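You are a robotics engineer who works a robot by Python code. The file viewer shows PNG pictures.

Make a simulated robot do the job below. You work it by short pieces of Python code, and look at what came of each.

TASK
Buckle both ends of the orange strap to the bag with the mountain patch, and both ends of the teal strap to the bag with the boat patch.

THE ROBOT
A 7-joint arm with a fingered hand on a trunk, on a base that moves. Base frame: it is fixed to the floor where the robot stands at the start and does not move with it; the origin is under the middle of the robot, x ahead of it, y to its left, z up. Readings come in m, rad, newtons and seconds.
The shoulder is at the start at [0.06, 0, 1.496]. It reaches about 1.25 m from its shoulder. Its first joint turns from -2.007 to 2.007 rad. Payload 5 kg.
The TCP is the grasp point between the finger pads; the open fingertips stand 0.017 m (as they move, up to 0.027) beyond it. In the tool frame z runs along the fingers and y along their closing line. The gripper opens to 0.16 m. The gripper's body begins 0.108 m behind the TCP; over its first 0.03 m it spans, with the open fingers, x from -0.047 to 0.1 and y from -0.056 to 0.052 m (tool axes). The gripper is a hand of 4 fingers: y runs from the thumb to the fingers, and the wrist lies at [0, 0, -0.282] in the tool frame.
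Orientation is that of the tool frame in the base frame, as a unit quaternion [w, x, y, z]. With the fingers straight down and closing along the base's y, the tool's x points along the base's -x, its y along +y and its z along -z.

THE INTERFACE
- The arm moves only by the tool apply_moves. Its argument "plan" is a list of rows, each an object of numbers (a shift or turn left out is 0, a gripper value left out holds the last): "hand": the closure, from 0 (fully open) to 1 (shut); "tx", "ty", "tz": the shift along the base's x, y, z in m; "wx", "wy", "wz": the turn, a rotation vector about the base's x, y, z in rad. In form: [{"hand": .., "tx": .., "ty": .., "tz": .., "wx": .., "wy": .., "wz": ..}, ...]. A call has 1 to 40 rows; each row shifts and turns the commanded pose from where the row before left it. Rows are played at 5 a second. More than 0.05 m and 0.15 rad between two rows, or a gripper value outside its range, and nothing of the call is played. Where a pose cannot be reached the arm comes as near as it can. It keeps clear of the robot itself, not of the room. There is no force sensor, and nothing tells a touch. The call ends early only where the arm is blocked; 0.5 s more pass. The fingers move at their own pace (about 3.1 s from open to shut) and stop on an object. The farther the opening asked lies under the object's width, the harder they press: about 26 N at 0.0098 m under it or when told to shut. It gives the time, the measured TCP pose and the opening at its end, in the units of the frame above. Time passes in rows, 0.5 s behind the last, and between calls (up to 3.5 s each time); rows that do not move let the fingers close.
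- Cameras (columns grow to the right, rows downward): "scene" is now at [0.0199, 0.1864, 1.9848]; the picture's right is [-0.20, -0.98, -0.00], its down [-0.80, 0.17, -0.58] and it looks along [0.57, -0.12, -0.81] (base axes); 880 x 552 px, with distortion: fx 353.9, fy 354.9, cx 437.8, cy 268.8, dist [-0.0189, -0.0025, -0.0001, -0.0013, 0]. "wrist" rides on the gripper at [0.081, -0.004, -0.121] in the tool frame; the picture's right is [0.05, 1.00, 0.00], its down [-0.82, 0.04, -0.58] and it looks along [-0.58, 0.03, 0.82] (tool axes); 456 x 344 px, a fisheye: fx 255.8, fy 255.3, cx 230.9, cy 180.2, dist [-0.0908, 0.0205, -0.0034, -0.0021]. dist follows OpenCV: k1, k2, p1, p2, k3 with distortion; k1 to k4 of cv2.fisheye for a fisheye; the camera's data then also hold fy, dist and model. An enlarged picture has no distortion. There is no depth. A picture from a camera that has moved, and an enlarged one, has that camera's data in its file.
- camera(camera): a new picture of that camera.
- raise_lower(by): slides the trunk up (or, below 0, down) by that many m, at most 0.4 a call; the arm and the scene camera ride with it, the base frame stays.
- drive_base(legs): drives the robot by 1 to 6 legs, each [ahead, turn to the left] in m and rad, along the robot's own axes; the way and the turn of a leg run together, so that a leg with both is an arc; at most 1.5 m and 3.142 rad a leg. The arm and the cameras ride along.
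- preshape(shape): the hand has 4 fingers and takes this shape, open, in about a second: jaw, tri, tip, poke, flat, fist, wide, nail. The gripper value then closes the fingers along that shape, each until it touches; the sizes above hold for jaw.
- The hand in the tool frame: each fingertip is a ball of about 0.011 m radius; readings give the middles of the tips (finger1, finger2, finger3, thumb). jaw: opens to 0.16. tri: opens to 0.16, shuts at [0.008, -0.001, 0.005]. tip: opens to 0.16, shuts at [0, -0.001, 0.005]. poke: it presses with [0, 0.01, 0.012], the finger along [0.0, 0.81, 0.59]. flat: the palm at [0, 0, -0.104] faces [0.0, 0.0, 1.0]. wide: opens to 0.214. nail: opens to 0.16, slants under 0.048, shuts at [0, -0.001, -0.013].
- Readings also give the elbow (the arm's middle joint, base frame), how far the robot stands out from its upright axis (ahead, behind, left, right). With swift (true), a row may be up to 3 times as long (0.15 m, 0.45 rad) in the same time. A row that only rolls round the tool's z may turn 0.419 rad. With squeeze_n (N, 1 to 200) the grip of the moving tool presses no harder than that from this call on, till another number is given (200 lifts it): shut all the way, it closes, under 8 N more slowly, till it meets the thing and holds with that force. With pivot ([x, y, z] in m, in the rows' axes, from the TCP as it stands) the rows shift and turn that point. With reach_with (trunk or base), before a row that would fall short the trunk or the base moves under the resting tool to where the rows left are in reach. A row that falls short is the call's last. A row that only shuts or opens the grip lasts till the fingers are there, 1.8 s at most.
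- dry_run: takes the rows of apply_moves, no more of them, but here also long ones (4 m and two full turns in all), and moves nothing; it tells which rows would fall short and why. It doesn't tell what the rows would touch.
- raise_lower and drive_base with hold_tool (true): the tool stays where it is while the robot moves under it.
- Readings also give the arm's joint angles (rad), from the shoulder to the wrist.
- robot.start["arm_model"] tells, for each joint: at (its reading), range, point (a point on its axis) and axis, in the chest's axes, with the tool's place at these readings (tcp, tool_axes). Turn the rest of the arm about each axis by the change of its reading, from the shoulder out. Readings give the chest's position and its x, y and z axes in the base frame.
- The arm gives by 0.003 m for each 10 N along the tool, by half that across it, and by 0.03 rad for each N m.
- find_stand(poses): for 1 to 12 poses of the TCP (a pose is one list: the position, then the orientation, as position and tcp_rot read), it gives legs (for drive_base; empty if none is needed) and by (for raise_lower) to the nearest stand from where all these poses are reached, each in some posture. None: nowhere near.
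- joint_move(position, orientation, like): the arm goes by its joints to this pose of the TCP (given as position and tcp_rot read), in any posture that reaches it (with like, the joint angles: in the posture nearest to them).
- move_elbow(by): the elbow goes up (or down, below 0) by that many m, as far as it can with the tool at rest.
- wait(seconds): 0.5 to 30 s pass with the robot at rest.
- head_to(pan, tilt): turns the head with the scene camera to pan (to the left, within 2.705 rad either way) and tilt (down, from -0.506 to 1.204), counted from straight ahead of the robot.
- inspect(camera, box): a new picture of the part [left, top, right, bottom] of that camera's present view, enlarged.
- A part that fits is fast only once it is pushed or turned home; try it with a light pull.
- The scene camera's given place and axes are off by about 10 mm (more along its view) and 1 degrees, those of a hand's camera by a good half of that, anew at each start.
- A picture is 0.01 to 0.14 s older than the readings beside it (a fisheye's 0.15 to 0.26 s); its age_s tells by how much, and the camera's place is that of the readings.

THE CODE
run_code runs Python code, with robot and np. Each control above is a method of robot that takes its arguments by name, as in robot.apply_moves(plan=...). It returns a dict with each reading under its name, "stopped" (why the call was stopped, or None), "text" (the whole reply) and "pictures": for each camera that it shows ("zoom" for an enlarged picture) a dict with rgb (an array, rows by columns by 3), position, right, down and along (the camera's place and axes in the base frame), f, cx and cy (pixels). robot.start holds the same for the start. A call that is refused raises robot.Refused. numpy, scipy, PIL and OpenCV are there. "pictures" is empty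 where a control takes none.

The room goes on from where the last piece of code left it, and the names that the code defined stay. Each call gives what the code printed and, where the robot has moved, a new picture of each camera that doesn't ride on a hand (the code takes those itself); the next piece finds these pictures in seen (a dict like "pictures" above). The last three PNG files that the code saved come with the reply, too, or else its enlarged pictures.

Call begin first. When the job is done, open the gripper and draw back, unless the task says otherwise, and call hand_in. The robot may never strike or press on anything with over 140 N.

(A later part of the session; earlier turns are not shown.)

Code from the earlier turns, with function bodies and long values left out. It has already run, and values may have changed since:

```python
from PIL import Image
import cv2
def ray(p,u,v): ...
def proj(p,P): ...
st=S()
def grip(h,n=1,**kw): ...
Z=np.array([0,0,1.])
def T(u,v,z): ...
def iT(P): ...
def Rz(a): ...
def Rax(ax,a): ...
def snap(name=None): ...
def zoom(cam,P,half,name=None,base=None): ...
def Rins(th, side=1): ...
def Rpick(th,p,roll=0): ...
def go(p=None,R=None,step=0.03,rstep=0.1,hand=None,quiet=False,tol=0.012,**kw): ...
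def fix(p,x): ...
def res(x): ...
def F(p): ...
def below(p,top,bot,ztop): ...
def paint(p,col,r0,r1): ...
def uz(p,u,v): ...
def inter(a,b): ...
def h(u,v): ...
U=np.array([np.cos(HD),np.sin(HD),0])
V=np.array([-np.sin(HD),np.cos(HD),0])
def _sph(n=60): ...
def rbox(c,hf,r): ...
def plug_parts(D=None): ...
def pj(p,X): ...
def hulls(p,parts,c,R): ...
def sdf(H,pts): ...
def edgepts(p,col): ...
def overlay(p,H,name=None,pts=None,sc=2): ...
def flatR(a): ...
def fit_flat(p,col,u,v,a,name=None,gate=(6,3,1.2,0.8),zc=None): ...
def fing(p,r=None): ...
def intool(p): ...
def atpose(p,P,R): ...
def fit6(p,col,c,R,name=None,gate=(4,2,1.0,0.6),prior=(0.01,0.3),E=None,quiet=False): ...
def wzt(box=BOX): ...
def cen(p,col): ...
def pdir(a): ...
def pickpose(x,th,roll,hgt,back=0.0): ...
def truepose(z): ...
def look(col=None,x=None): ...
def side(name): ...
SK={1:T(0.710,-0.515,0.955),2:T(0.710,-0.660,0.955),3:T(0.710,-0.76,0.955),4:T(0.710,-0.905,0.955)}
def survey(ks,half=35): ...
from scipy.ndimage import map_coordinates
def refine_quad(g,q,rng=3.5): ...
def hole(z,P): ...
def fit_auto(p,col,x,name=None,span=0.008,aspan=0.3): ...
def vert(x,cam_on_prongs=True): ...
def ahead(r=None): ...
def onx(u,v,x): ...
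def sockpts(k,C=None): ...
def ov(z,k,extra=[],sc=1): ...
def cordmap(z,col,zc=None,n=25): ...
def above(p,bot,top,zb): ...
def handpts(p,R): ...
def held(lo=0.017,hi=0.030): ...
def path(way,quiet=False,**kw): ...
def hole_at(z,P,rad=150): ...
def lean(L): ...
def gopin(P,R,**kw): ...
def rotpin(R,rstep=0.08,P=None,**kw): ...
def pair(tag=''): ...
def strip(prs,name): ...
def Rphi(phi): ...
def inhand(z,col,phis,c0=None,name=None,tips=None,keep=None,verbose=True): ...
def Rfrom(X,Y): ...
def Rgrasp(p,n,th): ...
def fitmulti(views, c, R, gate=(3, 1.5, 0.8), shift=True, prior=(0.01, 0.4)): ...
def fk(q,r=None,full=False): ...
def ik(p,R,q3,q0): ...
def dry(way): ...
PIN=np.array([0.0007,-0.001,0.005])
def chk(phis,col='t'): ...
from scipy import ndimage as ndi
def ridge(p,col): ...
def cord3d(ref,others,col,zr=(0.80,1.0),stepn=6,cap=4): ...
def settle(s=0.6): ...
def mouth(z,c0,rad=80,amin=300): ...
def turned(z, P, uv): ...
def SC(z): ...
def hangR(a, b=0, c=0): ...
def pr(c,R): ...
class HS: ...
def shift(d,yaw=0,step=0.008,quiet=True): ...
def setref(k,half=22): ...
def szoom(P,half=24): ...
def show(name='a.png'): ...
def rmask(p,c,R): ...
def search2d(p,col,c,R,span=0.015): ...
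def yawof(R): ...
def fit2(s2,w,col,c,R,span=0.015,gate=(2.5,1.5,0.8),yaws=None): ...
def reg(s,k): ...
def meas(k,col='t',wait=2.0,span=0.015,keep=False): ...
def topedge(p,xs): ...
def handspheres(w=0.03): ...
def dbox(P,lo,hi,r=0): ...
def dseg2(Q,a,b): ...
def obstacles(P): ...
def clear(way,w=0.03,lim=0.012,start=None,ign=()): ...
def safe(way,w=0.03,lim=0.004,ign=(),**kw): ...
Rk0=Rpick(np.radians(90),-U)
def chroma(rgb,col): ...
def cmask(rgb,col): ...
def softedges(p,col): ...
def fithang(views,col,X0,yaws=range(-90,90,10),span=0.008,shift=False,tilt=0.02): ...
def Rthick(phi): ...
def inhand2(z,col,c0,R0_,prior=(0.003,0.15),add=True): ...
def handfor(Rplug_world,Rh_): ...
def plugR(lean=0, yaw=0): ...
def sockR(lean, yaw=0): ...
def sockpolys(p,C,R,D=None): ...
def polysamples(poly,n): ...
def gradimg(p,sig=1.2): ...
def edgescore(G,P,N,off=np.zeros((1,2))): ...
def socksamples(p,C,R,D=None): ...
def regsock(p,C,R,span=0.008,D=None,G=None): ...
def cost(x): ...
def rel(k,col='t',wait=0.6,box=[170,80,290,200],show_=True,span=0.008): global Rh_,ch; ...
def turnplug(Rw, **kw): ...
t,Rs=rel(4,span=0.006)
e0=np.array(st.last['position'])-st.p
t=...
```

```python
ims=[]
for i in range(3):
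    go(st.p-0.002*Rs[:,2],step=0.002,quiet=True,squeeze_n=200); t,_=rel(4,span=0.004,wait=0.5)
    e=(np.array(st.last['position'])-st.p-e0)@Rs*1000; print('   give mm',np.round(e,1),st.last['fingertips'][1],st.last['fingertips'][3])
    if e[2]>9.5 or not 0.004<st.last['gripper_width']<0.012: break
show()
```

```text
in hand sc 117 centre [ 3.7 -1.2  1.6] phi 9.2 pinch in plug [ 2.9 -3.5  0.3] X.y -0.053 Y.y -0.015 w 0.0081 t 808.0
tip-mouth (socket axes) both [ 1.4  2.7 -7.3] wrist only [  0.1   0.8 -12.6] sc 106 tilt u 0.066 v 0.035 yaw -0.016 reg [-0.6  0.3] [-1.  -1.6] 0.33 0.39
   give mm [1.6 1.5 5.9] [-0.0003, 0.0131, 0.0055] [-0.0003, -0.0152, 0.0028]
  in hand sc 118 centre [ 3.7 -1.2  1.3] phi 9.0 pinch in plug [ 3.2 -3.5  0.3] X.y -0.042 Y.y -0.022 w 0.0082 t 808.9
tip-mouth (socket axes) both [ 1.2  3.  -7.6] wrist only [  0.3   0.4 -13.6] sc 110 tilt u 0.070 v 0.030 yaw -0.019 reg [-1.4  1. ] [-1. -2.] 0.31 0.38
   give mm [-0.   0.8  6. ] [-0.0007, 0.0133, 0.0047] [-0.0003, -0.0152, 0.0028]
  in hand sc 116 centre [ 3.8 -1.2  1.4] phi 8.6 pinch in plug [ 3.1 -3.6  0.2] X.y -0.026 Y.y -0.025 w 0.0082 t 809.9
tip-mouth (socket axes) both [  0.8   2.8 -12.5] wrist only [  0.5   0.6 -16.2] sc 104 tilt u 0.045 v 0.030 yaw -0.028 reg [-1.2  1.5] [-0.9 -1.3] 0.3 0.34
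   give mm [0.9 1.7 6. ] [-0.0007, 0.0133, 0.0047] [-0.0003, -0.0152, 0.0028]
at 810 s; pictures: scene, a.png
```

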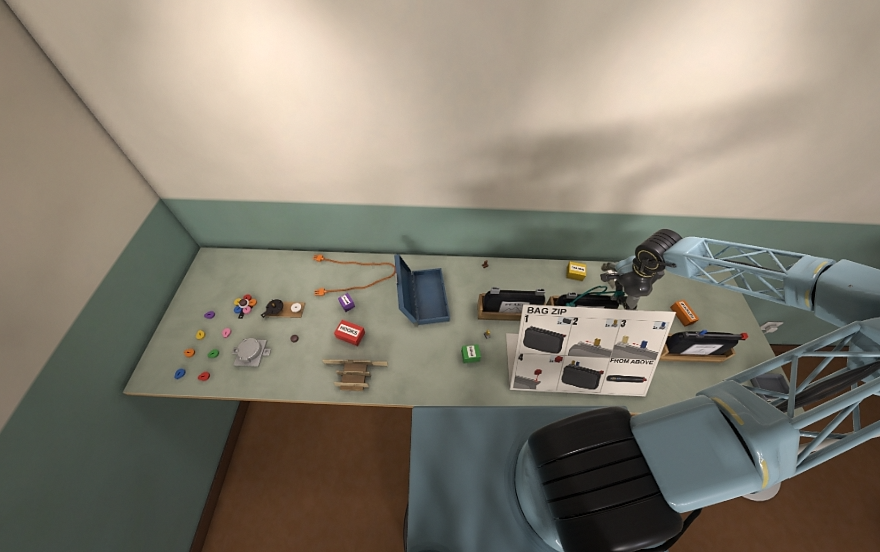

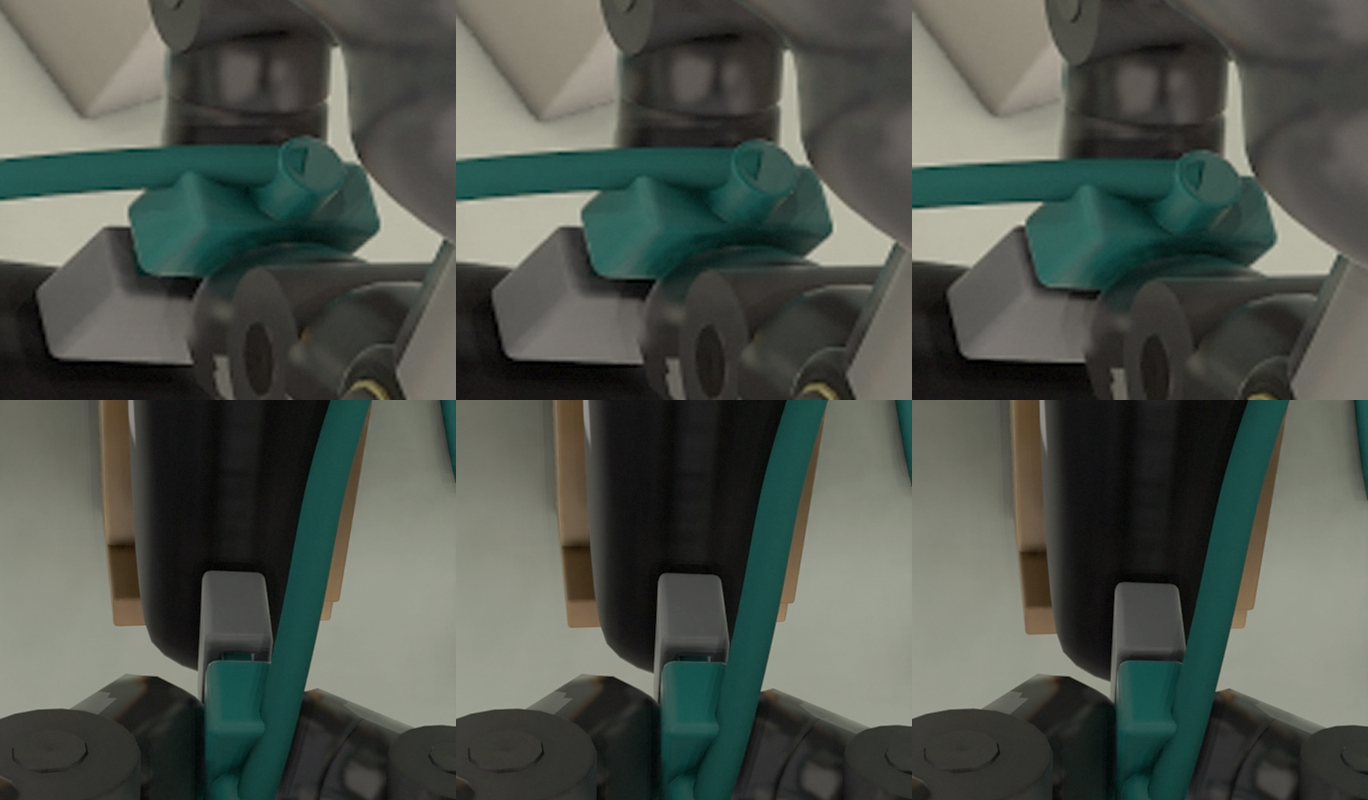

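```python
ims=[]
for i in range(3):
    go(st.p-0.002*Rs[:,2],step=0.002,quiet=True); t,_=rel(4,span=0.004,wait=0.5)
    e=(np.array(st.last['position'])-st.p-e0)@Rs*1000; print('   give mm',np.round(e,1),st.last['fingertips'][1],st.last['fingertips'][3])
    if e[2]>8.5 or not 0.004<st.last['gripper_width']<0.012: break
show()
```

```text
in hand sc 107 centre [ 3.9 -1.1  1.1] phi 8.4 pinch in plug [ 3.3 -3.7  0.1] X.y -0.012 Y.y -0.022 w 0.0082 t 810.8
tip-mouth (socket axes) both [  1.5   2.  -14.9] wrist only [  1.1   1.2 -16.3] sc 104 tilt u 0.049 v 0.019 yaw -0.036 reg [-0.9  0.2] [-1. -2.] 0.31 0.33
   give mm [0.5 1.1 6.1] [-0.0007, 0.0133, 0.0047] [-0.0003, -0.0152, 0.0028]
  in hand sc 110 centre [ 4.1 -0.9  0.6] phi 7.7 pinch in plug [ 3.9 -3.9 -0.2] X.y -0.005 Y.y -0.030 w 0.0087 t 811.9
tip-mouth (socket axes) both [  0.9   2.1 -15.5] wrist only [  1.3   0.7 -17.4] sc 107 tilt u 0.038 v 0.008 yaw -0.006 reg [-1.5  0.3] [-1.  -1.5] 0.28 0.32
   give mm [0.4 1.3 7.9] [-0.0007, 0.0133, 0.0047] [-0.0003, -0.0152, 0.0028]
time: 812.5
position: [0.879, -0.734, 0.9664]
tcp_rot: [0.105, 0.62, 0.777, 0.027]
gripper_width: 0.0097
shape: tip
fingertips: [[0.0304, 0.0947, 0.0048], [-0.0007, 0.0133, 0.0047], [-0.0304, 0.093, 0.0054], [-0.0003, -0.0135, 0.0018]]
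joint angles: [1.349, 1.323, 0.967, 1.892, 1.388, -0.848, -2.51]
elbow: [0.5121, -0.9094, 1.5146]
joints allow a turn about the tool's z of: [4.887, -0.524]
trunk travel left (down, up): [-0.77, 0.22]
robot x, y, heading: [0.1987, -0.5041, 0.251]
stands out: [0.712, 0.31, 0.35, 0.557]
chest position: [0.1973, -0.5064, 1.4154]
chest axes: [[0.9685, 0.2492, 0.0011], [-0.2492, 0.9685, -0.0004], [-0.0012, 0.0002, 1.0]]
head pan, tilt: [0.0, 0.949]
Traceback (most recent call last):
  File "code144", line 3, in <module>
    go(st.p-0.002*Rs[:,2],step=0.002,quiet=True); t,_=rel(4,span=0.004,wait=0.5)
    ~~^^^^^^^^^^^^^^^^^^^^^^^^^^^^^^^^^^^^^^^^^^
  File "code14", line 14, in go
    print(r['text']); raise RuntimeError('far from aim')
                      ^^^^^^^^^^^^^^^^^^^^^^^^^^^^^^^^^^
RuntimeError: far from aim
at 813 s; pictures: scene, 1278_zoom.png, 1281_zoom.png, 1283_zoom.png
```

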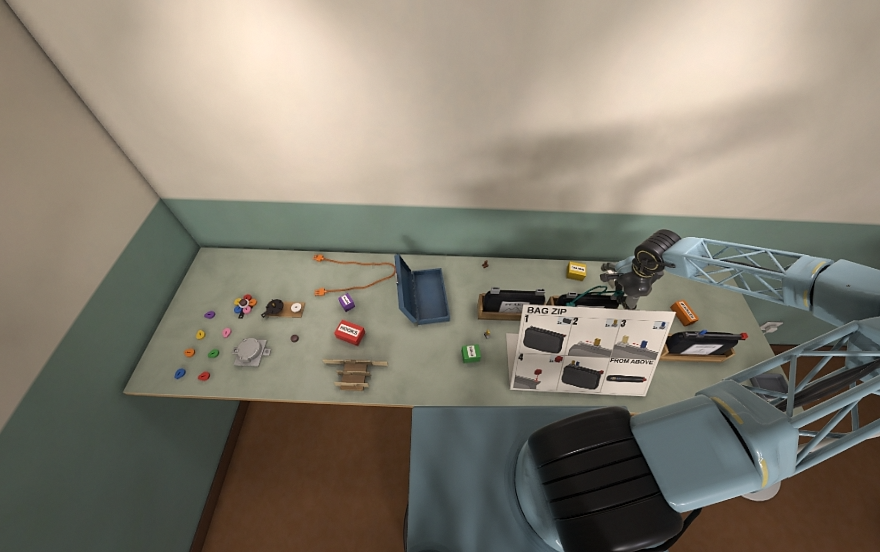

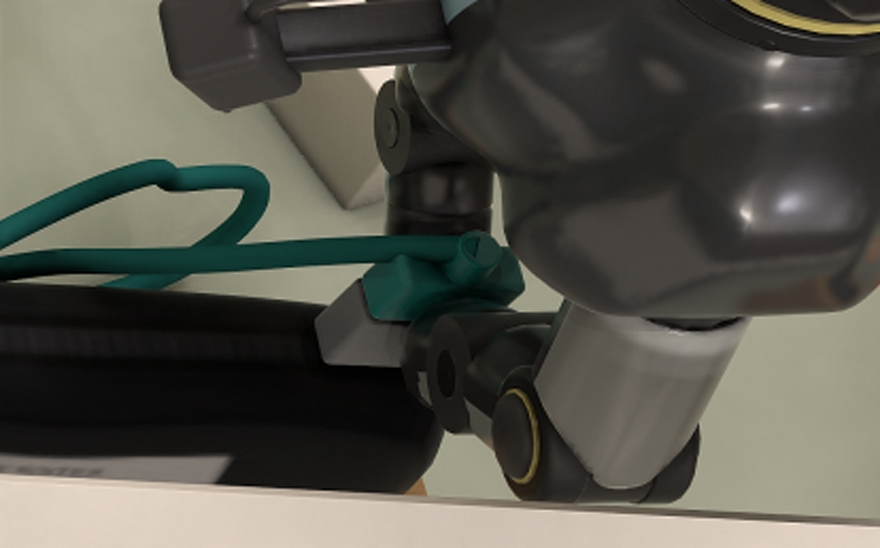

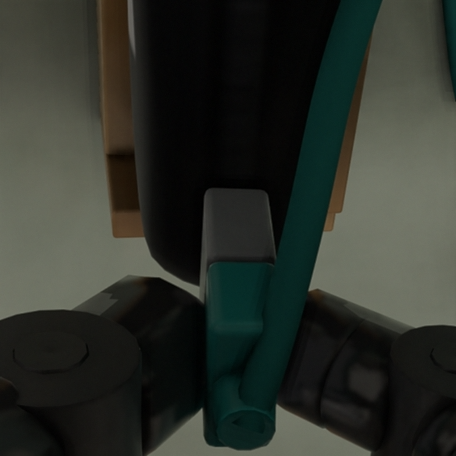

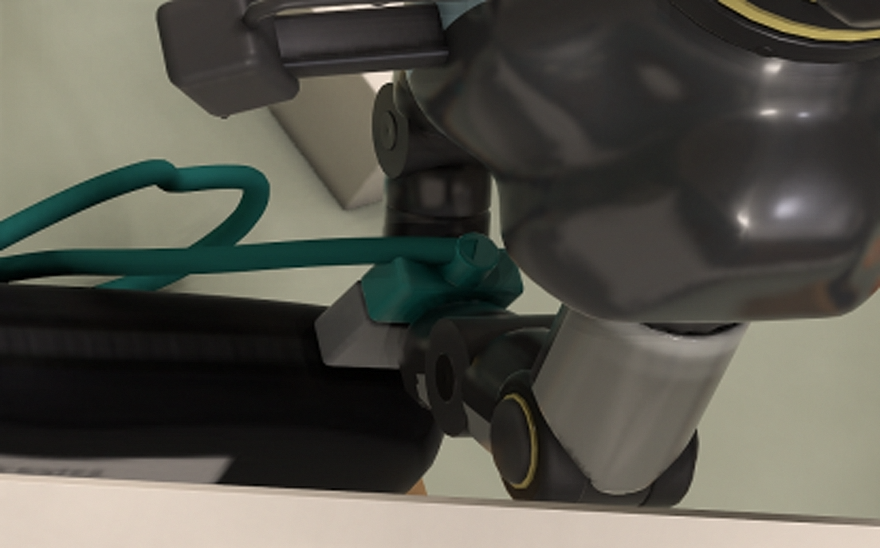

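```python
ims=[]
def pic(k):
    settle(0.5); z=wzt([170,80,290,200]); s=szoom(SK[k]+0.012*Z); x,y=pj(s,SK[k][None])[0].astype(int)
    g=lambda im: np.clip(255*(im/255.)**0.7,0,255).astype(np.uint8)
    ims.append(np.vstack([cv2.resize(g(s['rgb'])[max(0,y-150):y+110,max(0,x-130):x+166],(456,400),interpolation=cv2.INTER_CUBIC),g(z['rgb'])[:400]]))
    print('   give mm',np.round((np.array(st.last['position'])-st.p-e0)@Rs*1000,1),'z',st.last['position'][2],'w',st.last['gripper_width'])
go(st.p+0.009*Rs[:,2],step=0.003,quiet=True,tol=0.03); pic(4)
go(st.p+0.007*Rs[:,2],step=0.002,quiet=True); pic(4)
go(st.p-0.0055*Rs[:,2],step=0.002,quiet=True); pic(4)
show()
```

```text
give mm [0.  1.5 2.2] z 0.967 w 0.0095
   give mm [0.5 2.3 0.3] z 0.9721 w 0.0092
   give mm [-0.5  1.3  0.2] z 0.9664 w 0.0093
at 817 s; pictures: scene, a.png
```

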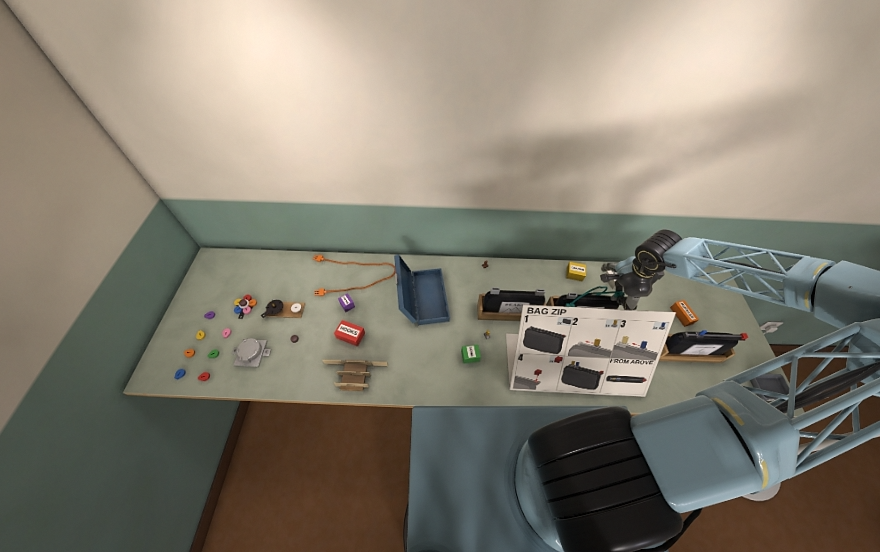

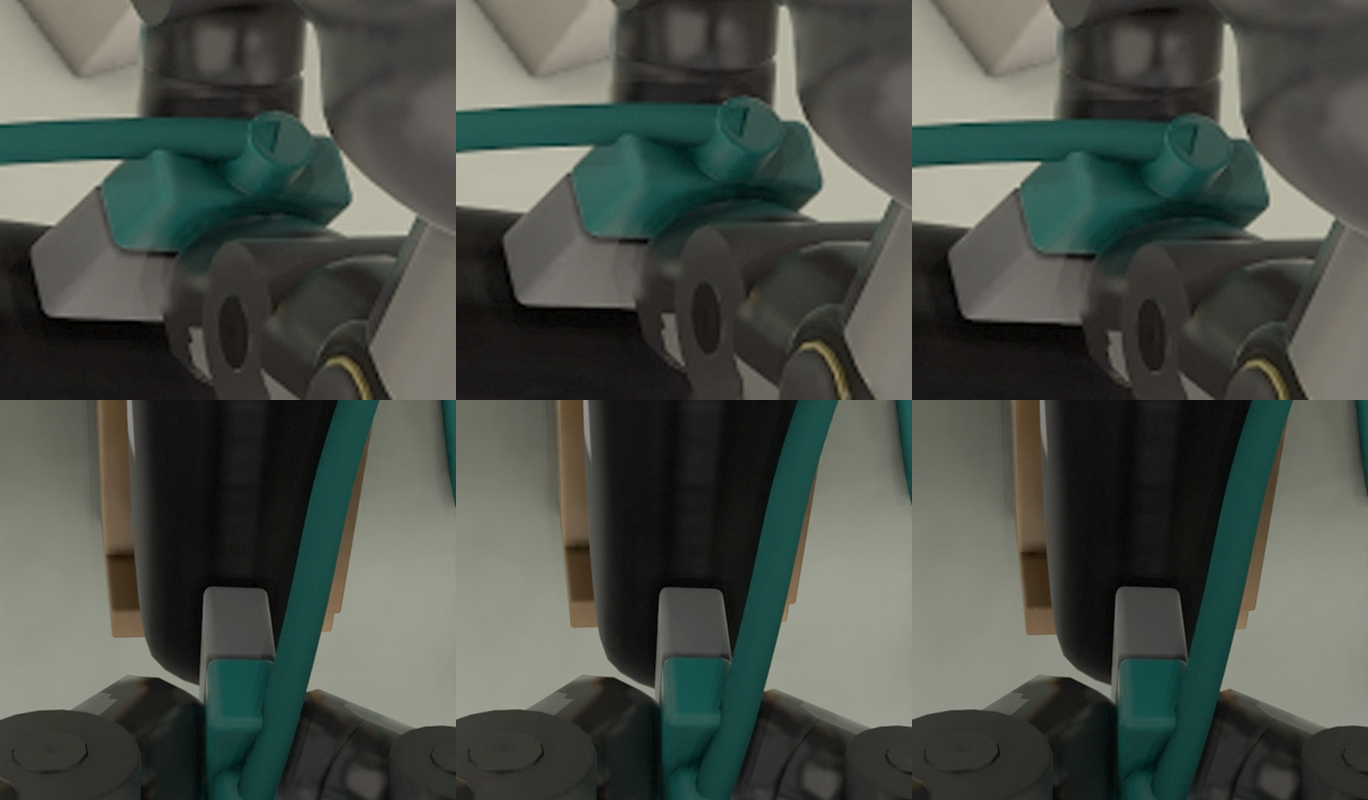

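```python
grip(0.82,2,squeeze_n=10); settle(0.5)
P=st.p+st.R@PIN
safe([(P+T(0,0,0.03),st.R,0.008),(P+T(0.01,0,0.10),st.R,0.02)],w=0.03,ign=('S4',)); settle(0.5)
Rq=Rins(np.radians(8))
safe([(T(0.70,-0.85,1.06),Rq,0.02),(T(0.672,-0.80,1.02),Rq,0.02)],w=0.03); settle(0.8)
pb=snap('c.png'); s=szoom(T(0.74,-0.83,0.95),65); Image.fromarray(s['rgb']).save('b.png')
z=zoom('wrist',SK[4],40,'a.png')
```

```text
grip 0.82 w 0.0278 tips [[0.0303, 0.1239, -0.0145], [0.0011, 0.0251, 0.0066], [-0.0299, 0.1244, -0.014], [0.0003, -0.0274, 0.004]] None
  clearance mm: {'boat': (6, 'thumbnail')}
  clearance mm: {}
at 828 s; pictures: scene, c.png, b.png, a.png
```

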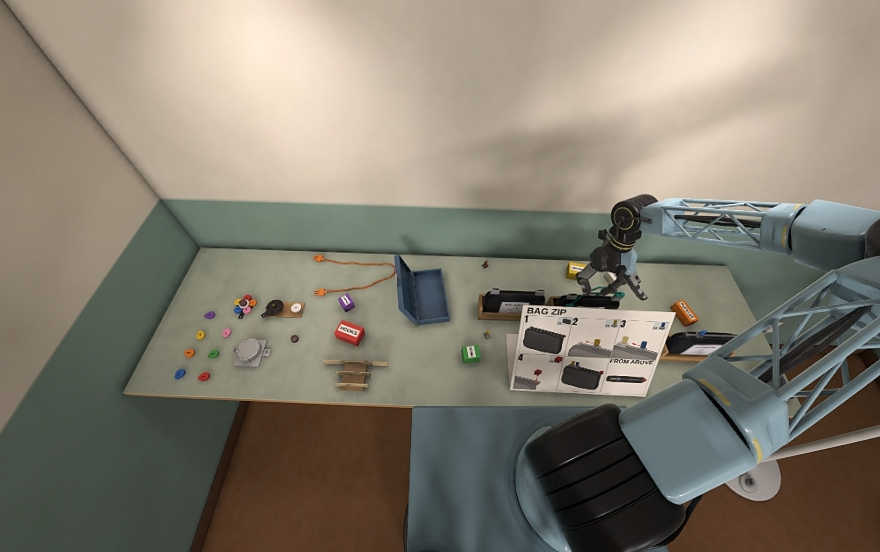

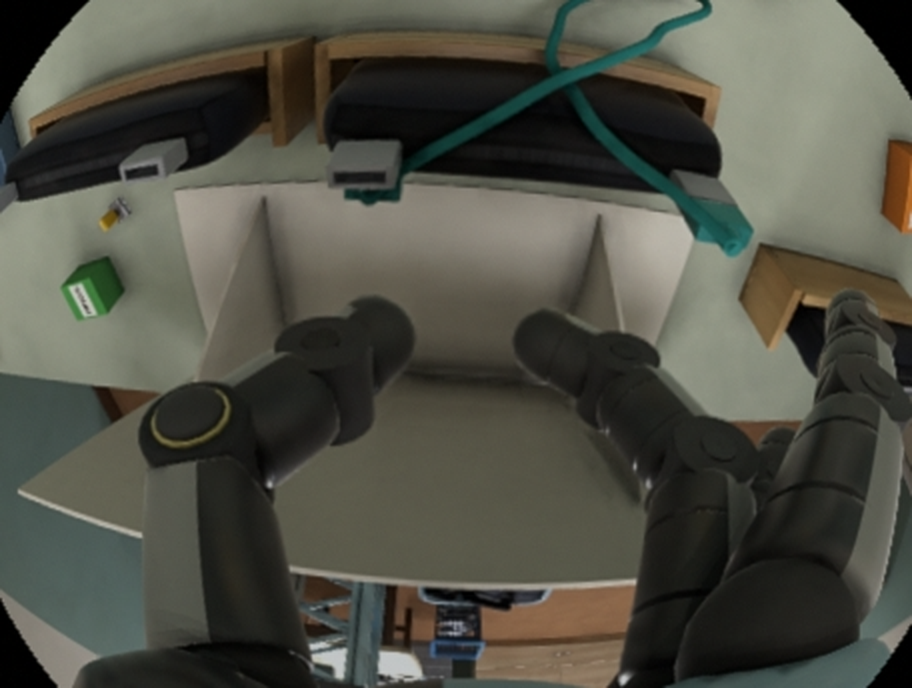

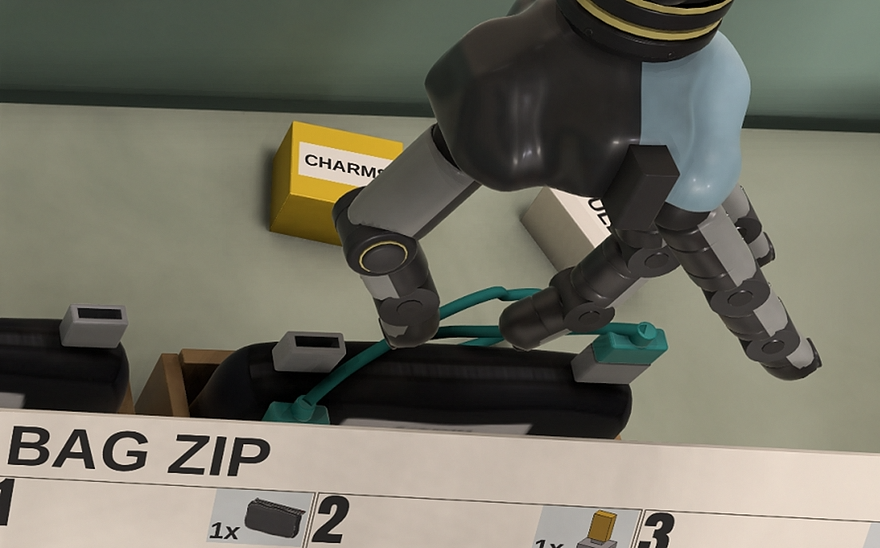

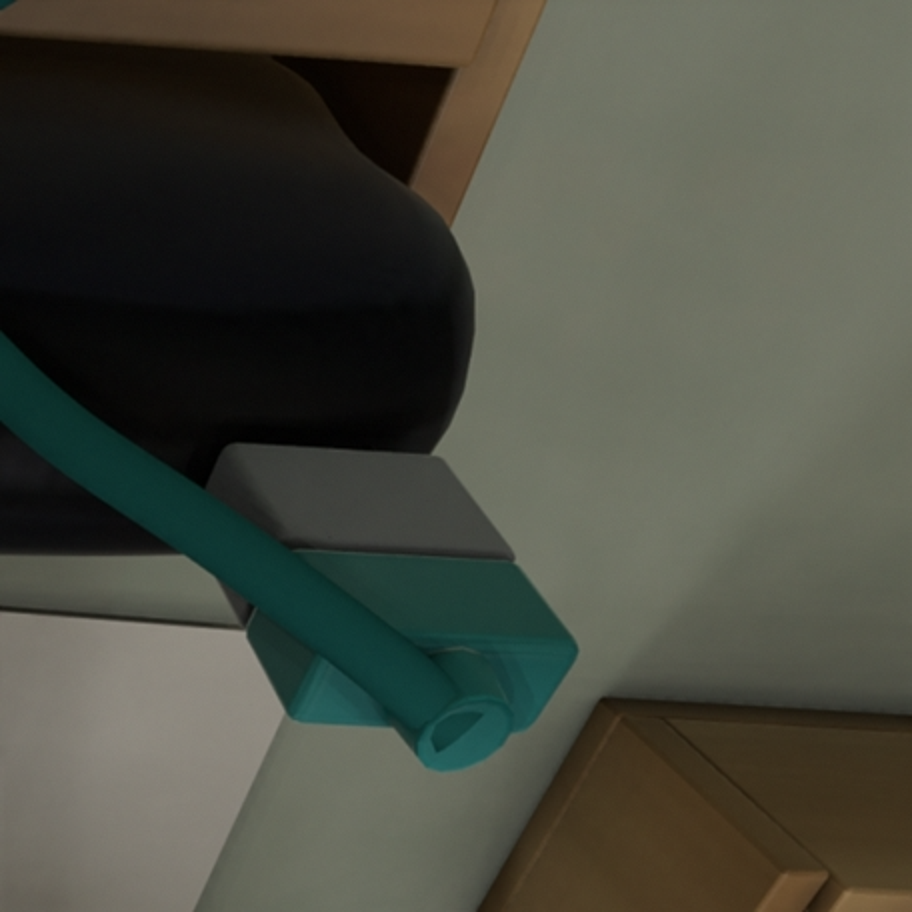

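```python
_obst=obstacles; PLUGGED={4}
def obstacles(P):
    o=_obst(P)
    for k in PLUGGED: c=iT(SK[k]); o['P%d'%k]=dbox(P,c-[0.009,0.0133,0.0],c+[0.007,0.0133,0.027])
    return o
Rv=Rpick(np.radians(92),-V)
safe([(T(0.76,-0.82,1.09),Rq,0.03),(T(0.77,-0.85,1.09),Rv,0.03)],w=0.03); settle(0.8)
pa=snap('c.png'); za=zoom('wrist',T(0.70,-0.80,0.92),50,'a.png'); s=szoom(T(0.76,-0.85,0.92),65); Image.fromarray(s['rgb']).save('b.png')
```

```text
clearance mm: {}
at 833 s; pictures: scene, c.png, a.png, b.png
```

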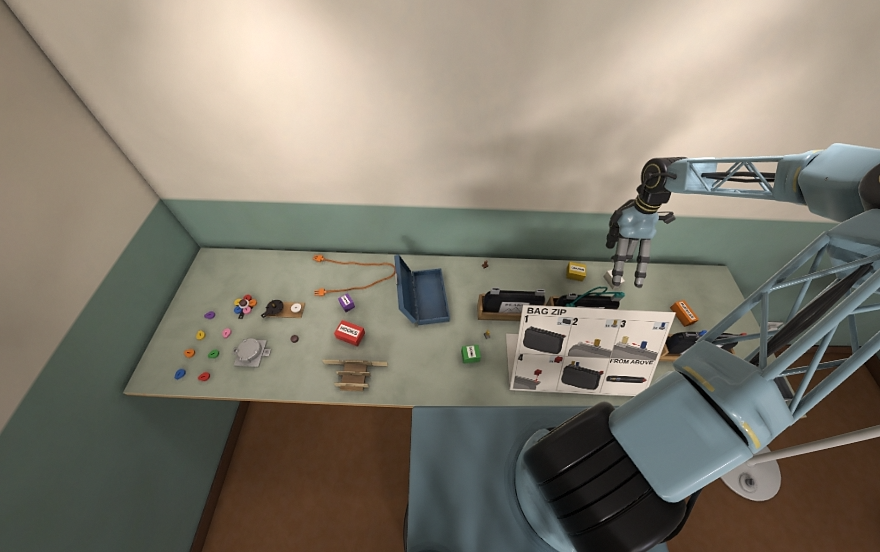

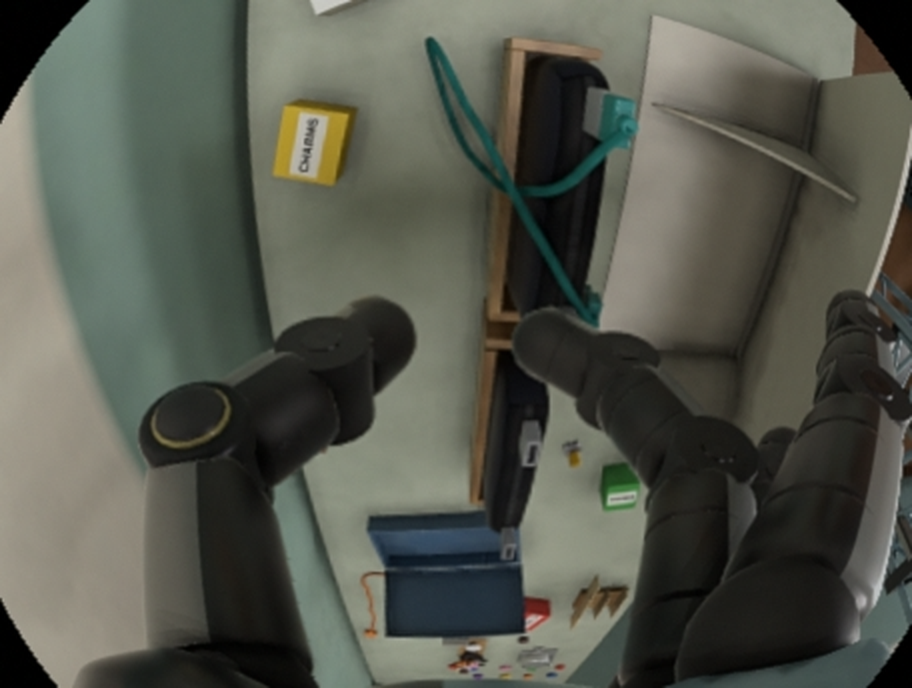

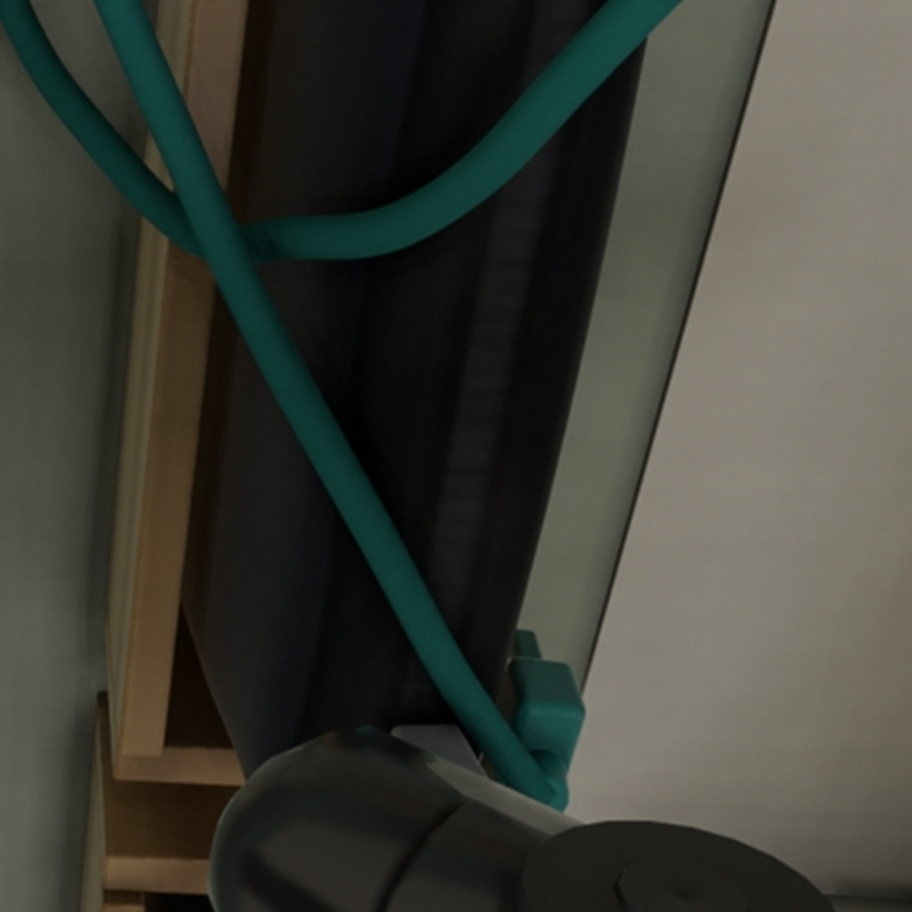

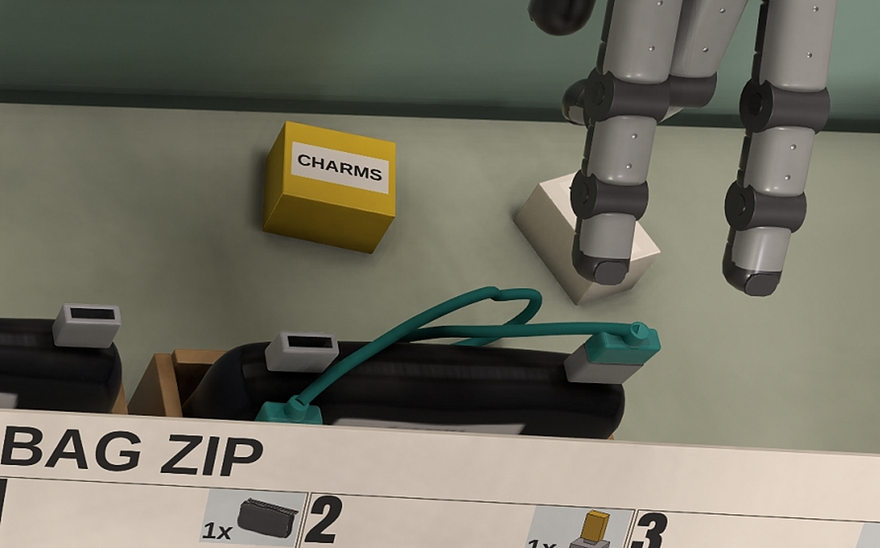

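```python
def minclear(P,R,w=0.03,ign=()):
    C,r,nm=handspheres(w); X=P+(C-PIN)@R.T; Pt=np.stack([X@U,X@V,X[:,2]],1); b=(9,'','')
    for k,dd in obstacles(Pt).items():
        dd=dd-r
        if k not in ign and dd.min()<b[0]: b=(dd.min(),k,nm[dd.argmin()])
    return b
for v in (-0.74,-0.76,-0.78,-0.80,-0.83,-0.86):
    for u in (0.63,0.645,0.655):
        row=[]
        for yw in (-45,-30,-20,-10,0,10):
            best=max(min(minclear(T(u,v,0.91)+dz*R[:,2],R)[0] for dz in (0,-0.03,-0.06)) for R in [Rax(V,np.radians(th))@Rz(np.radians(yw))@Rins(0) for th in (0,5,10,15)])
            row.append(round(best*1000))
        print(v,u,row)
C3=cord3d(pa,[pb],'t',stepn=8,cap=30); print(np.round(C3[np.argsort(C3[:,1])],3))
```

```text
-0.74 0.63 [-12, -5, 12, 14, 2, -16]
-0.74 0.645 [-11, 2, 9, 4, -11, -27]
-0.74 0.655 [-4, 0, 6, -5, -21, -34]
-0.76 0.63 [-12, -5, 12, 13, 2, -16]
-0.76 0.645 [-11, 6, 13, 4, -11, -27]
-0.76 0.655 [-7, 1, 6, -5, -21, -34]
-0.78 0.63 [-12, -5, 3, -5, 2, -16]
-0.78 0.645 [-13, -3, 3, 2, -11, -27]
-0.78 0.655 [-17, -9, -3, -5, -21, -34]
-0.8 0.63 [-13, -5, -11, 1, 1, -14]
-0.8 0.645 [-14, -7, -9, 4, -11, -27]
-0.8 0.655 [-18, -11, -8, -5, -21, -34]
-0.83 0.63 [-12, -9, -13, 0, 4, -13]
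-0.83 0.645 [-13, -9, -9, 4, -9, -22]
-0.83 0.655 [-18, -11, -7, -1, -16, -22]
-0.86 0.63 [-13, -5, 9, 12, 5, -1]
-0.86 0.645 [-13, -4, 2, 7, 5, -6]
-0.86 0.655 [-18, -11, -5, 1, 0, -6]
[[ 79.      0.      0.916  -0.977   1.     30.   ]
 [ 88.      0.      0.905  -0.974   0.999  30.   ]
 [ 97.      0.      0.895  -0.971   1.     30.   ]
 ...
 [245.    308.      0.717  -0.448   1.     30.   ]
 [217.    310.      0.774  -0.432   1.     30.   ]
 [255.    310.      0.695  -0.437   1.     30.   ]]
at 833 s; pictures: none, as the robot has not moved
```

```python
def ridge(p,col):
    m=(chroma(p['rgb'],col)>(0.2 if col=='t' else 0.15)).astype(np.uint8); d=ndi.distance_transform_edt(m)
    ds=ndi.gaussian_filter(d,0.8); 
    r=(m>0)&(((ds>=np.roll(ds,1,0))&(ds>=np.roll(ds,-1,0)))|((ds>=np.roll(ds,1,1))&(ds>=np.roll(ds,-1,1))))
    return r,ndi.distance_transform_edt(~r)
np.set_printoptions(threshold=5000)
s['cam']='scene'
C3=cord3d(pa,[pb],'t',stepn=8,cap=30); C3=C3[C3[:,5]<2]; print(np.round(C3[np.argsort(C3[:,1])],3))
Rk2=Rz(np.radians(-50))@Rk0
safe([(T(0.80,-0.90,1.06),Rk0,0.03),(T(0.785,-0.905,1.02),Rk2,0.03)],w=0.03); settle(0.8); print(st.last['joint angles'])
pc=snap('c.png')
C3=cord3d(pc,[pa,pb],'t',stepn=10,cap=6); C3=C3[C3[:,5]<8]; print(np.round(C3[np.argsort(C3[:,1])],3))
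```

```text
[[219.     27.      0.79   -0.926   0.861   0.105]
 [223.     34.      0.784  -0.916   0.878   0.333]
 [227.     41.      0.778  -0.908   0.888   0.045]
 [221.     47.      0.784  -0.902   0.912   0.069]
 [304.     48.      0.674  -0.908   0.867   0.173]
 [231.     49.      0.772  -0.897   0.893   0.404]
 [315.     52.      0.687  -0.914   0.958   0.03 ]
 [224.     55.      0.78   -0.894   0.925   0.324]
 [308.     56.      0.684  -0.904   0.923   0.089]
 [235.     57.      0.767  -0.888   0.9     0.275]
 [227.     63.      0.776  -0.886   0.934   0.02 ]
 [312.     63.      0.694  -0.903   0.975   0.058]
 [240.     64.      0.76   -0.88    0.907   0.441]
 [305.     67.      0.692  -0.893   0.947   0.014]
 [231.     71.      0.77   -0.855   0.836   0.026]
 [244.     71.      0.756  -0.874   0.917   0.001]
 [311.     73.      0.699  -0.895   0.989   0.212]
 [301.     74.      0.698  -0.885   0.953   0.048]
 [236.     78.      0.765  -0.87    0.941   0.084]
 [247.     79.      0.746  -0.845   0.843   0.117]
 [295.     81.      0.701  -0.875   0.946   0.221]
 [243.     86.      0.757  -0.863   0.946   0.081]
 [252.     87.      0.74   -0.84    0.866   0.077]
 [288.     87.      0.706  -0.864   0.937   0.072]
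 [281.     92.      0.712  -0.855   0.931   0.019]
 [256.     94.      0.74   -0.849   0.928   0.001]
 [264.     95.      0.726  -0.839   0.898   0.035]
 [273.     95.      0.719  -0.848   0.922   0.249]
 [260.    102.      0.735  -0.84    0.93    0.077]
 [264.    109.      0.732  -0.837   0.946   0.146]
 [268.    116.      0.73   -0.837   0.965   0.136]
 [272.    123.      0.718  -0.816   0.935   0.05 ]
 [276.    130.      0.712  -0.807   0.935   0.02 ]
 [280.    138.      0.706  -0.798   0.937   0.318]
 [284.    145.      0.699  -0.788   0.937   0.503]
 [303.    242.      0.599  -0.533   0.884   0.469]]
  clearance mm: {}
[0.859, 1.04, 0.459, 1.543, 2.513, -0.71, 2.363]
[[246.      0.      0.715  -0.818   0.919   4.185]
 [242.     10.      0.72   -0.827   0.911   5.789]
 [244.     20.      0.728  -0.837   0.982   0.613]
 [218.     23.      0.714  -0.851   0.927   1.175]
 [227.     28.      0.723  -0.849   0.928   4.125]
 [206.     29.      0.712  -0.861   0.941   3.27 ]
 [237.     29.      0.73   -0.844   0.905   2.461]
 [194.     33.      0.707  -0.869   0.948   2.699]
 [247.     34.      0.742  -0.841   0.866   0.553]
 [183.     38.      0.704  -0.876   0.956   2.644]
 [239.     42.      0.74   -0.852   0.917   4.118]
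 [173.     43.      0.702  -0.883   0.959   2.265]
 [251.     44.      0.755  -0.846   0.849   3.775]
 [147.     45.      0.677  -0.908   0.916   4.549]
 [163.     48.      0.699  -0.89    0.961   2.843]
 [236.     52.      0.745  -0.862   0.911   3.868]
 [252.     54.      0.767  -0.855   0.827   2.434]
 [148.     55.      0.692  -0.902   0.96    1.537]
 [234.     62.      0.751  -0.87    0.91    2.852]
 [140.     63.      0.695  -0.904   0.979   2.403]
 [248.     64.      0.756  -0.86    0.948   1.024]
 [127.     70.      0.683  -0.927   0.947   6.106]
 [232.     72.      0.757  -0.879   0.906   2.453]
 [244.     74.      0.761  -0.869   0.936   3.345]
 [135.     77.      0.701  -0.907   0.998   6.048]
 [230.     82.      0.765  -0.891   0.887   2.998]
 [235.     91.      0.772  -0.891   0.907   3.054]
 [228.     99.      0.777  -0.907   0.885   1.113]
 [223.    109.      0.786  -0.925   0.862   2.589]]
at 839 s; pictures: scene, c.png
```

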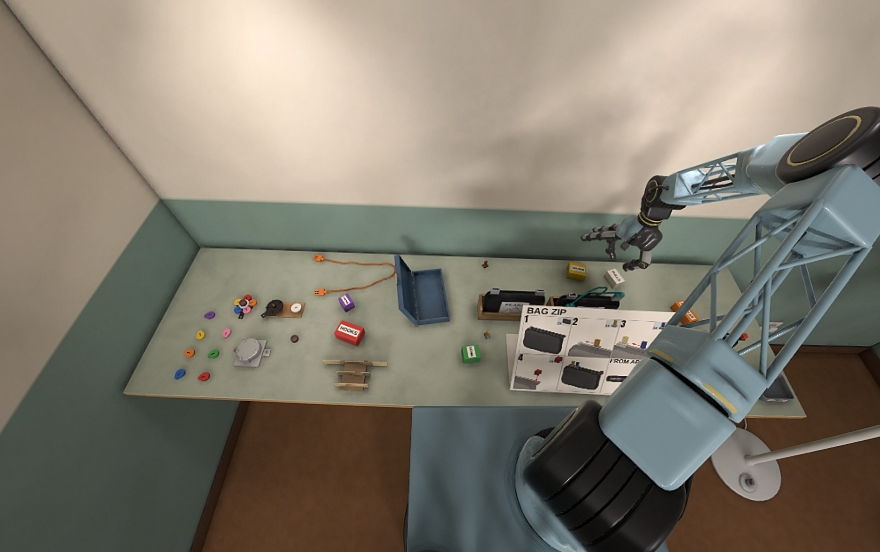

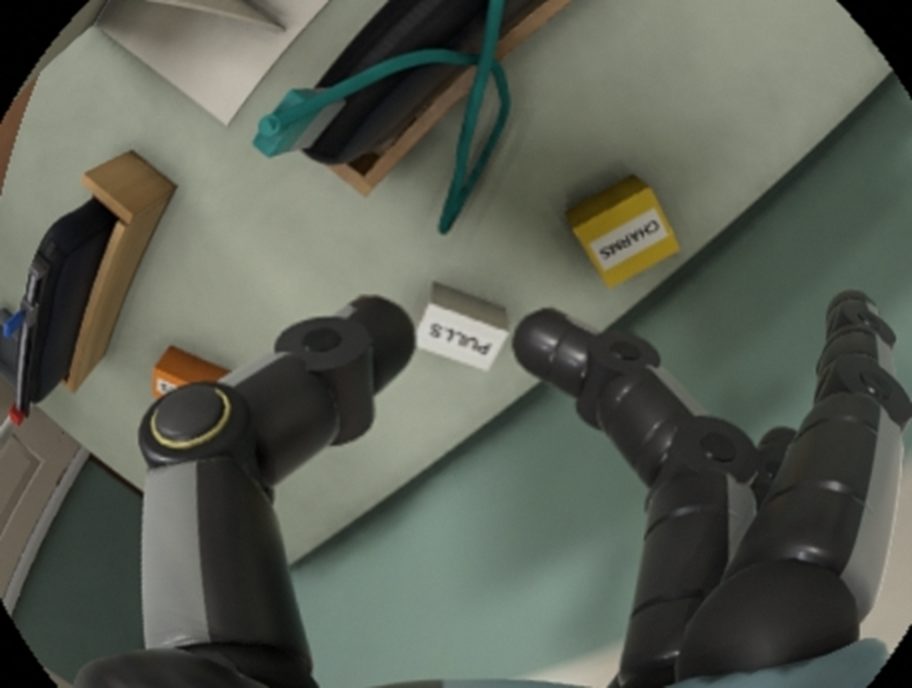

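```python
Pg=T(0.767,-0.889,0.904); zz=[]
for dy in (0.045,-0.02):
    safe([(T(0.785,-0.915,1.01)+dy*Rk2[:,1],Rk2,0.02)],w=0.03,lim=0.002); settle(0.7); zz.append(zoom('wrist',Pg,55))
C3=cord3d(zz[1],[zz[0]],'t',stepn=25,cap=30,zr=(0.875,0.95)); C3=C3[C3[:,5]<2]; print(np.round(C3[np.argsort(C3[:,1])],4))
Image.fromarray(np.hstack([z['rgb'] for z in zz])).save('a.png')
for yw in (-56,-45,-35):
    print(yw,[(l,round(minclear(Pg,R,0.024)[0]*1000),minclear(Pg,R,0.024)[1]) for l in (0,10,20) for R in [Rax(V,np.radians(l))@Rz(np.radians(yw))@Rk0]])
```

```text
clearance mm: {}
  clearance mm: {}
[[176.       0.       0.7119  -0.8548   0.9175   1.3847]
 [290.       0.       0.7293  -0.8389   0.9281   0.    ]
 [201.       5.       0.716   -0.8531   0.9357   0.    ]
 [253.      12.       0.727   -0.8426   0.9021   0.    ]
 [156.      17.       0.7108  -0.8594   0.9062   0.3525]
 [285.      25.       0.7328  -0.8412   0.919    0.2135]
 [132.      26.       0.7077  -0.8642   0.891    0.    ]
 [189.      29.       0.7172  -0.8574   0.9345   0.    ]
 [109.      37.       0.706   -0.8699   0.936    0.1166]
 [260.      38.       0.733   -0.8437   0.8924   0.0044]
 [ 87.      50.       0.7044  -0.8745   0.9431   0.2638]
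 [282.      50.       0.7333  -0.8471   0.9406   0.0729]
 [ 64.      64.       0.7027  -0.8792   0.9484   0.1727]
 [296.      71.       0.738   -0.8476   0.9422   0.    ]
 [ 41.      77.       0.7009  -0.8839   0.9497   1.2995]
 [277.      88.       0.7397  -0.8507   0.9259   0.6255]
 [ 18.      89.       0.6983  -0.8894   0.9413   0.2417]
 [262.     109.       0.7403  -0.8556   0.9256   0.    ]
 [283.     123.       0.7431  -0.8553   0.9423   0.    ]
 [254.     133.       0.7427  -0.8599   0.9247   0.1036]
 [276.     148.       0.7468  -0.8589   0.9356   0.3024]
 [246.     158.       0.7468  -0.8643   0.915    0.3129]
 [265.     175.       0.7483  -0.8642   0.9397   0.    ]
 [239.     183.       0.7498  -0.8692   0.9145   0.4449]
 [237.     208.       0.7515  -0.8731   0.926    0.    ]
 [227.     231.       0.7545  -0.8784   0.9216   0.    ]
 [217.     254.       0.7601  -0.8849   0.9058   0.4204]
 [208.     278.       0.7654  -0.8918   0.8952   0.3967]
 [198.     301.       0.7682  -0.8984   0.8945   0.    ]
 [188.     324.       0.7744  -0.9072   0.8806   0.0233]
 [178.     347.       0.7787  -0.9154   0.8757   0.7961]
 [167.     370.       0.7813  -0.9232   0.8768   0.    ]]
-56 [(0, -5, 'P4'), (10, 4, 'boat'), (20, 11, 'boat')]
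-45 [(0, 3, 'boat'), (10, 9, 'boat'), (20, 15, 'boat')]
-35 [(0, 10, 'boat'), (10, 14, 'boat'), (20, 19, 'boat')]
at 843 s; pictures: scene, a.png
```

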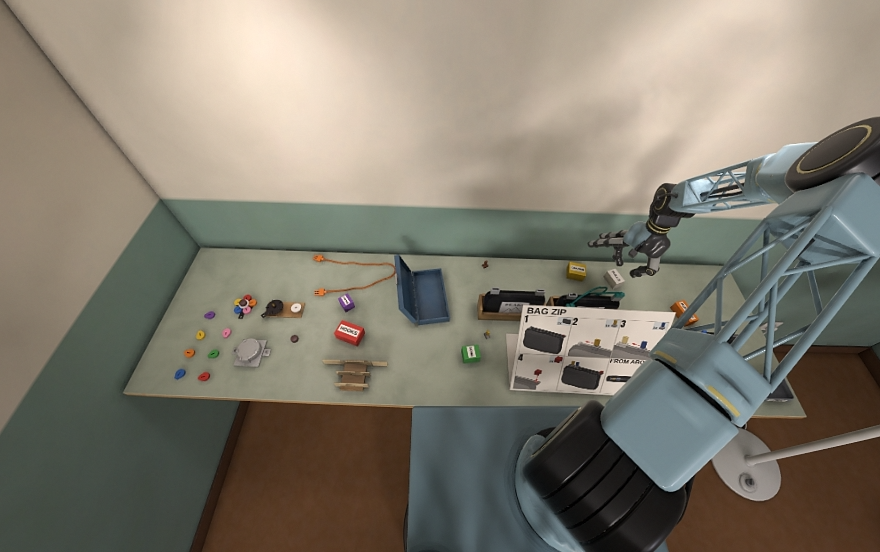

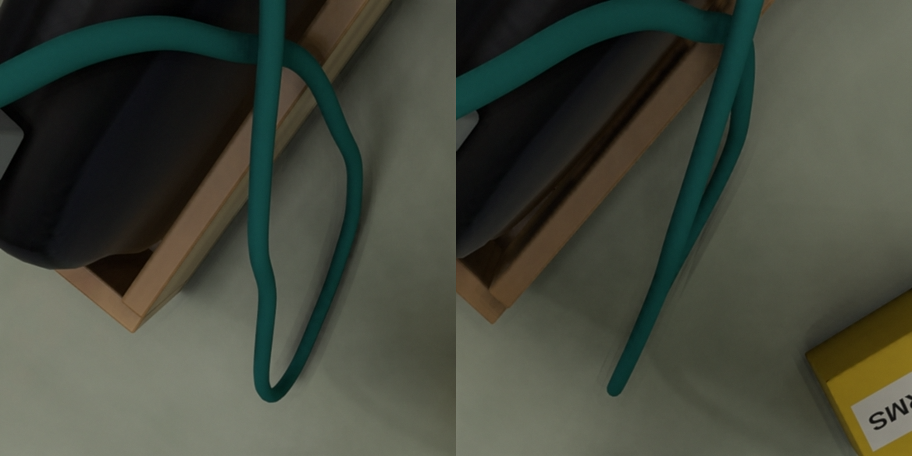

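```python
def dtm(p,col): return ndi.gaussian_filter(ndi.distance_transform_edt(chroma(p['rgb'],col)>(0.16 if col=='t' else 0.13)),1.0)
def cordpt(ref,oth,col,x,y,zr,horiz=True,rad=12):
    D=dtm(ref,col); g=np.arange(-rad,rad+.01,0.25); xs,ys=(x+g,y+0*g) if horiz else (x+0*g,y+g)
    v=map_coordinates(D,[ys,xs],order=1); w_=np.maximum(v-0.7*v.max(),0); x,y=(xs*w_).sum()/w_.sum(),(ys*w_).sum()/w_.sum()
    o,d=ray(F(ref),x,y); t=np.arange(0.08,0.55,0.0003); X=o+t[:,None]*d; X=X[(X[:,2]>zr[0])&(X[:,2]<zr[1])]
    q=F(oth) if oth.get('cam','wrist')=='wrist' else oth
    uv=proj(q,X); v2=map_coordinates(dtm(oth,col),[uv[:,1],uv[:,0]],order=1); w_=np.maximum(v2-0.7*v2.max(),0); P=(X*w_[:,None]).sum(0)/w_.sum()
    return P,2*v.max()/ref['f']*np.linalg.norm(P-o)*1000
for (x,y) in [(262,150),(259,200),(258,240),(263,280),(265,320),(263,360)]:
    P,wd=cordpt(zz[0],zz[1],'t',x,y,(0.87,0.96)); print((x,y),iT(P),'dia',round(wd,1))
for (x,y) in [(238,205),(227,231),(217,254),(208,278),(198,301),(188,324)]:
    P,wd=cordpt(zz[1],zz[0],'t',x,y,(0.87,0.96),rad=8); print((x,y),iT(P),'dia',round(wd,1))
```

```text
(262, 150) [ 0.745  -0.8613  0.9169] dia 6.4
(259, 200) [ 0.7515 -0.8706  0.9185] dia 6.3
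(258, 240) [ 0.757  -0.8801  0.9121] dia 6.1
(263, 280) [ 0.7653 -0.8916  0.8947] dia 5.7
(265, 320) [ 0.7733 -0.905   0.8819] dia 5.7
(263, 360) [ 0.7813 -0.9201  0.8722] dia 5.7
(238, 205) [ 0.7527 -0.8726  0.9183] dia 9.9
(227, 231) [ 0.7562 -0.8787  0.9134] dia 8.5
(217, 254) [ 0.7601 -0.8847  0.9066] dia 7.2
(208, 278) [ 0.7655 -0.892   0.8941] dia 6.0
(198, 301) [ 0.7704 -0.8995  0.8853] dia 5.5
(188, 324) [ 0.7744 -0.9071  0.8808] dia 5.5
at 843 s; pictures: none, as the robot has not moved
```

```python
Pg=T(0.7595,-0.8835,0.908); Rg=Rax(V,np.radians(17))@Rz(np.radians(-45))@Rk0
grip(0.85,1)
safe([(Pg-0.09*Rg[:,2],Rg,0.02),(Pg-0.03*Rg[:,2],Rg,0.01)],w=0.024); settle(0.6)
z1=wzt(); Pt,Rt=truepose(z1); off=Pt-st.p; print(iT(off))
safe([(Pg-off,Rg,0.006)],w=0.024,lim=0.002); settle(0.6)
z2=wzt()
grip(1.0,3,squeeze_n=6); settle(1.0)
z3=wzt(); print(st.last['gripper_width'],st.last['fingertips'])
Image.fromarray(np.hstack([overlay(z,[],pts=pj(F(z),Pg[None]),sc=1) for z in (z1,z2,z3)])).save('a.png')
```

```text
grip 0.85 w 0.0238 tips [[0.0295, 0.1244, -0.0142], [-0.0001, 0.0206, 0.0057], [-0.0299, 0.1222, -0.0119], [-0.0007, -0.0241, 0.0036]] None
  clearance mm: {}
[-0.0034  0.0003  0.0013]
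  clearance mm: {'boat': (10, 'thumb')}
grip 1.0 w 0.0 tips [[0.0296, 0.113, -0.0046], [-0.0001, 0.0122, 0.0089], [-0.0295, 0.1139, -0.0059], [-0.0003, -0.0138, 0.0067]] None
0.0 [[0.0296, 0.0964, 0.0039], [-0.0001, 0.0122, 0.0089], [-0.03, 0.0961, 0.0041], [-0.0003, -0.0138, 0.0067]]
at 851 s; pictures: scene, a.png
```

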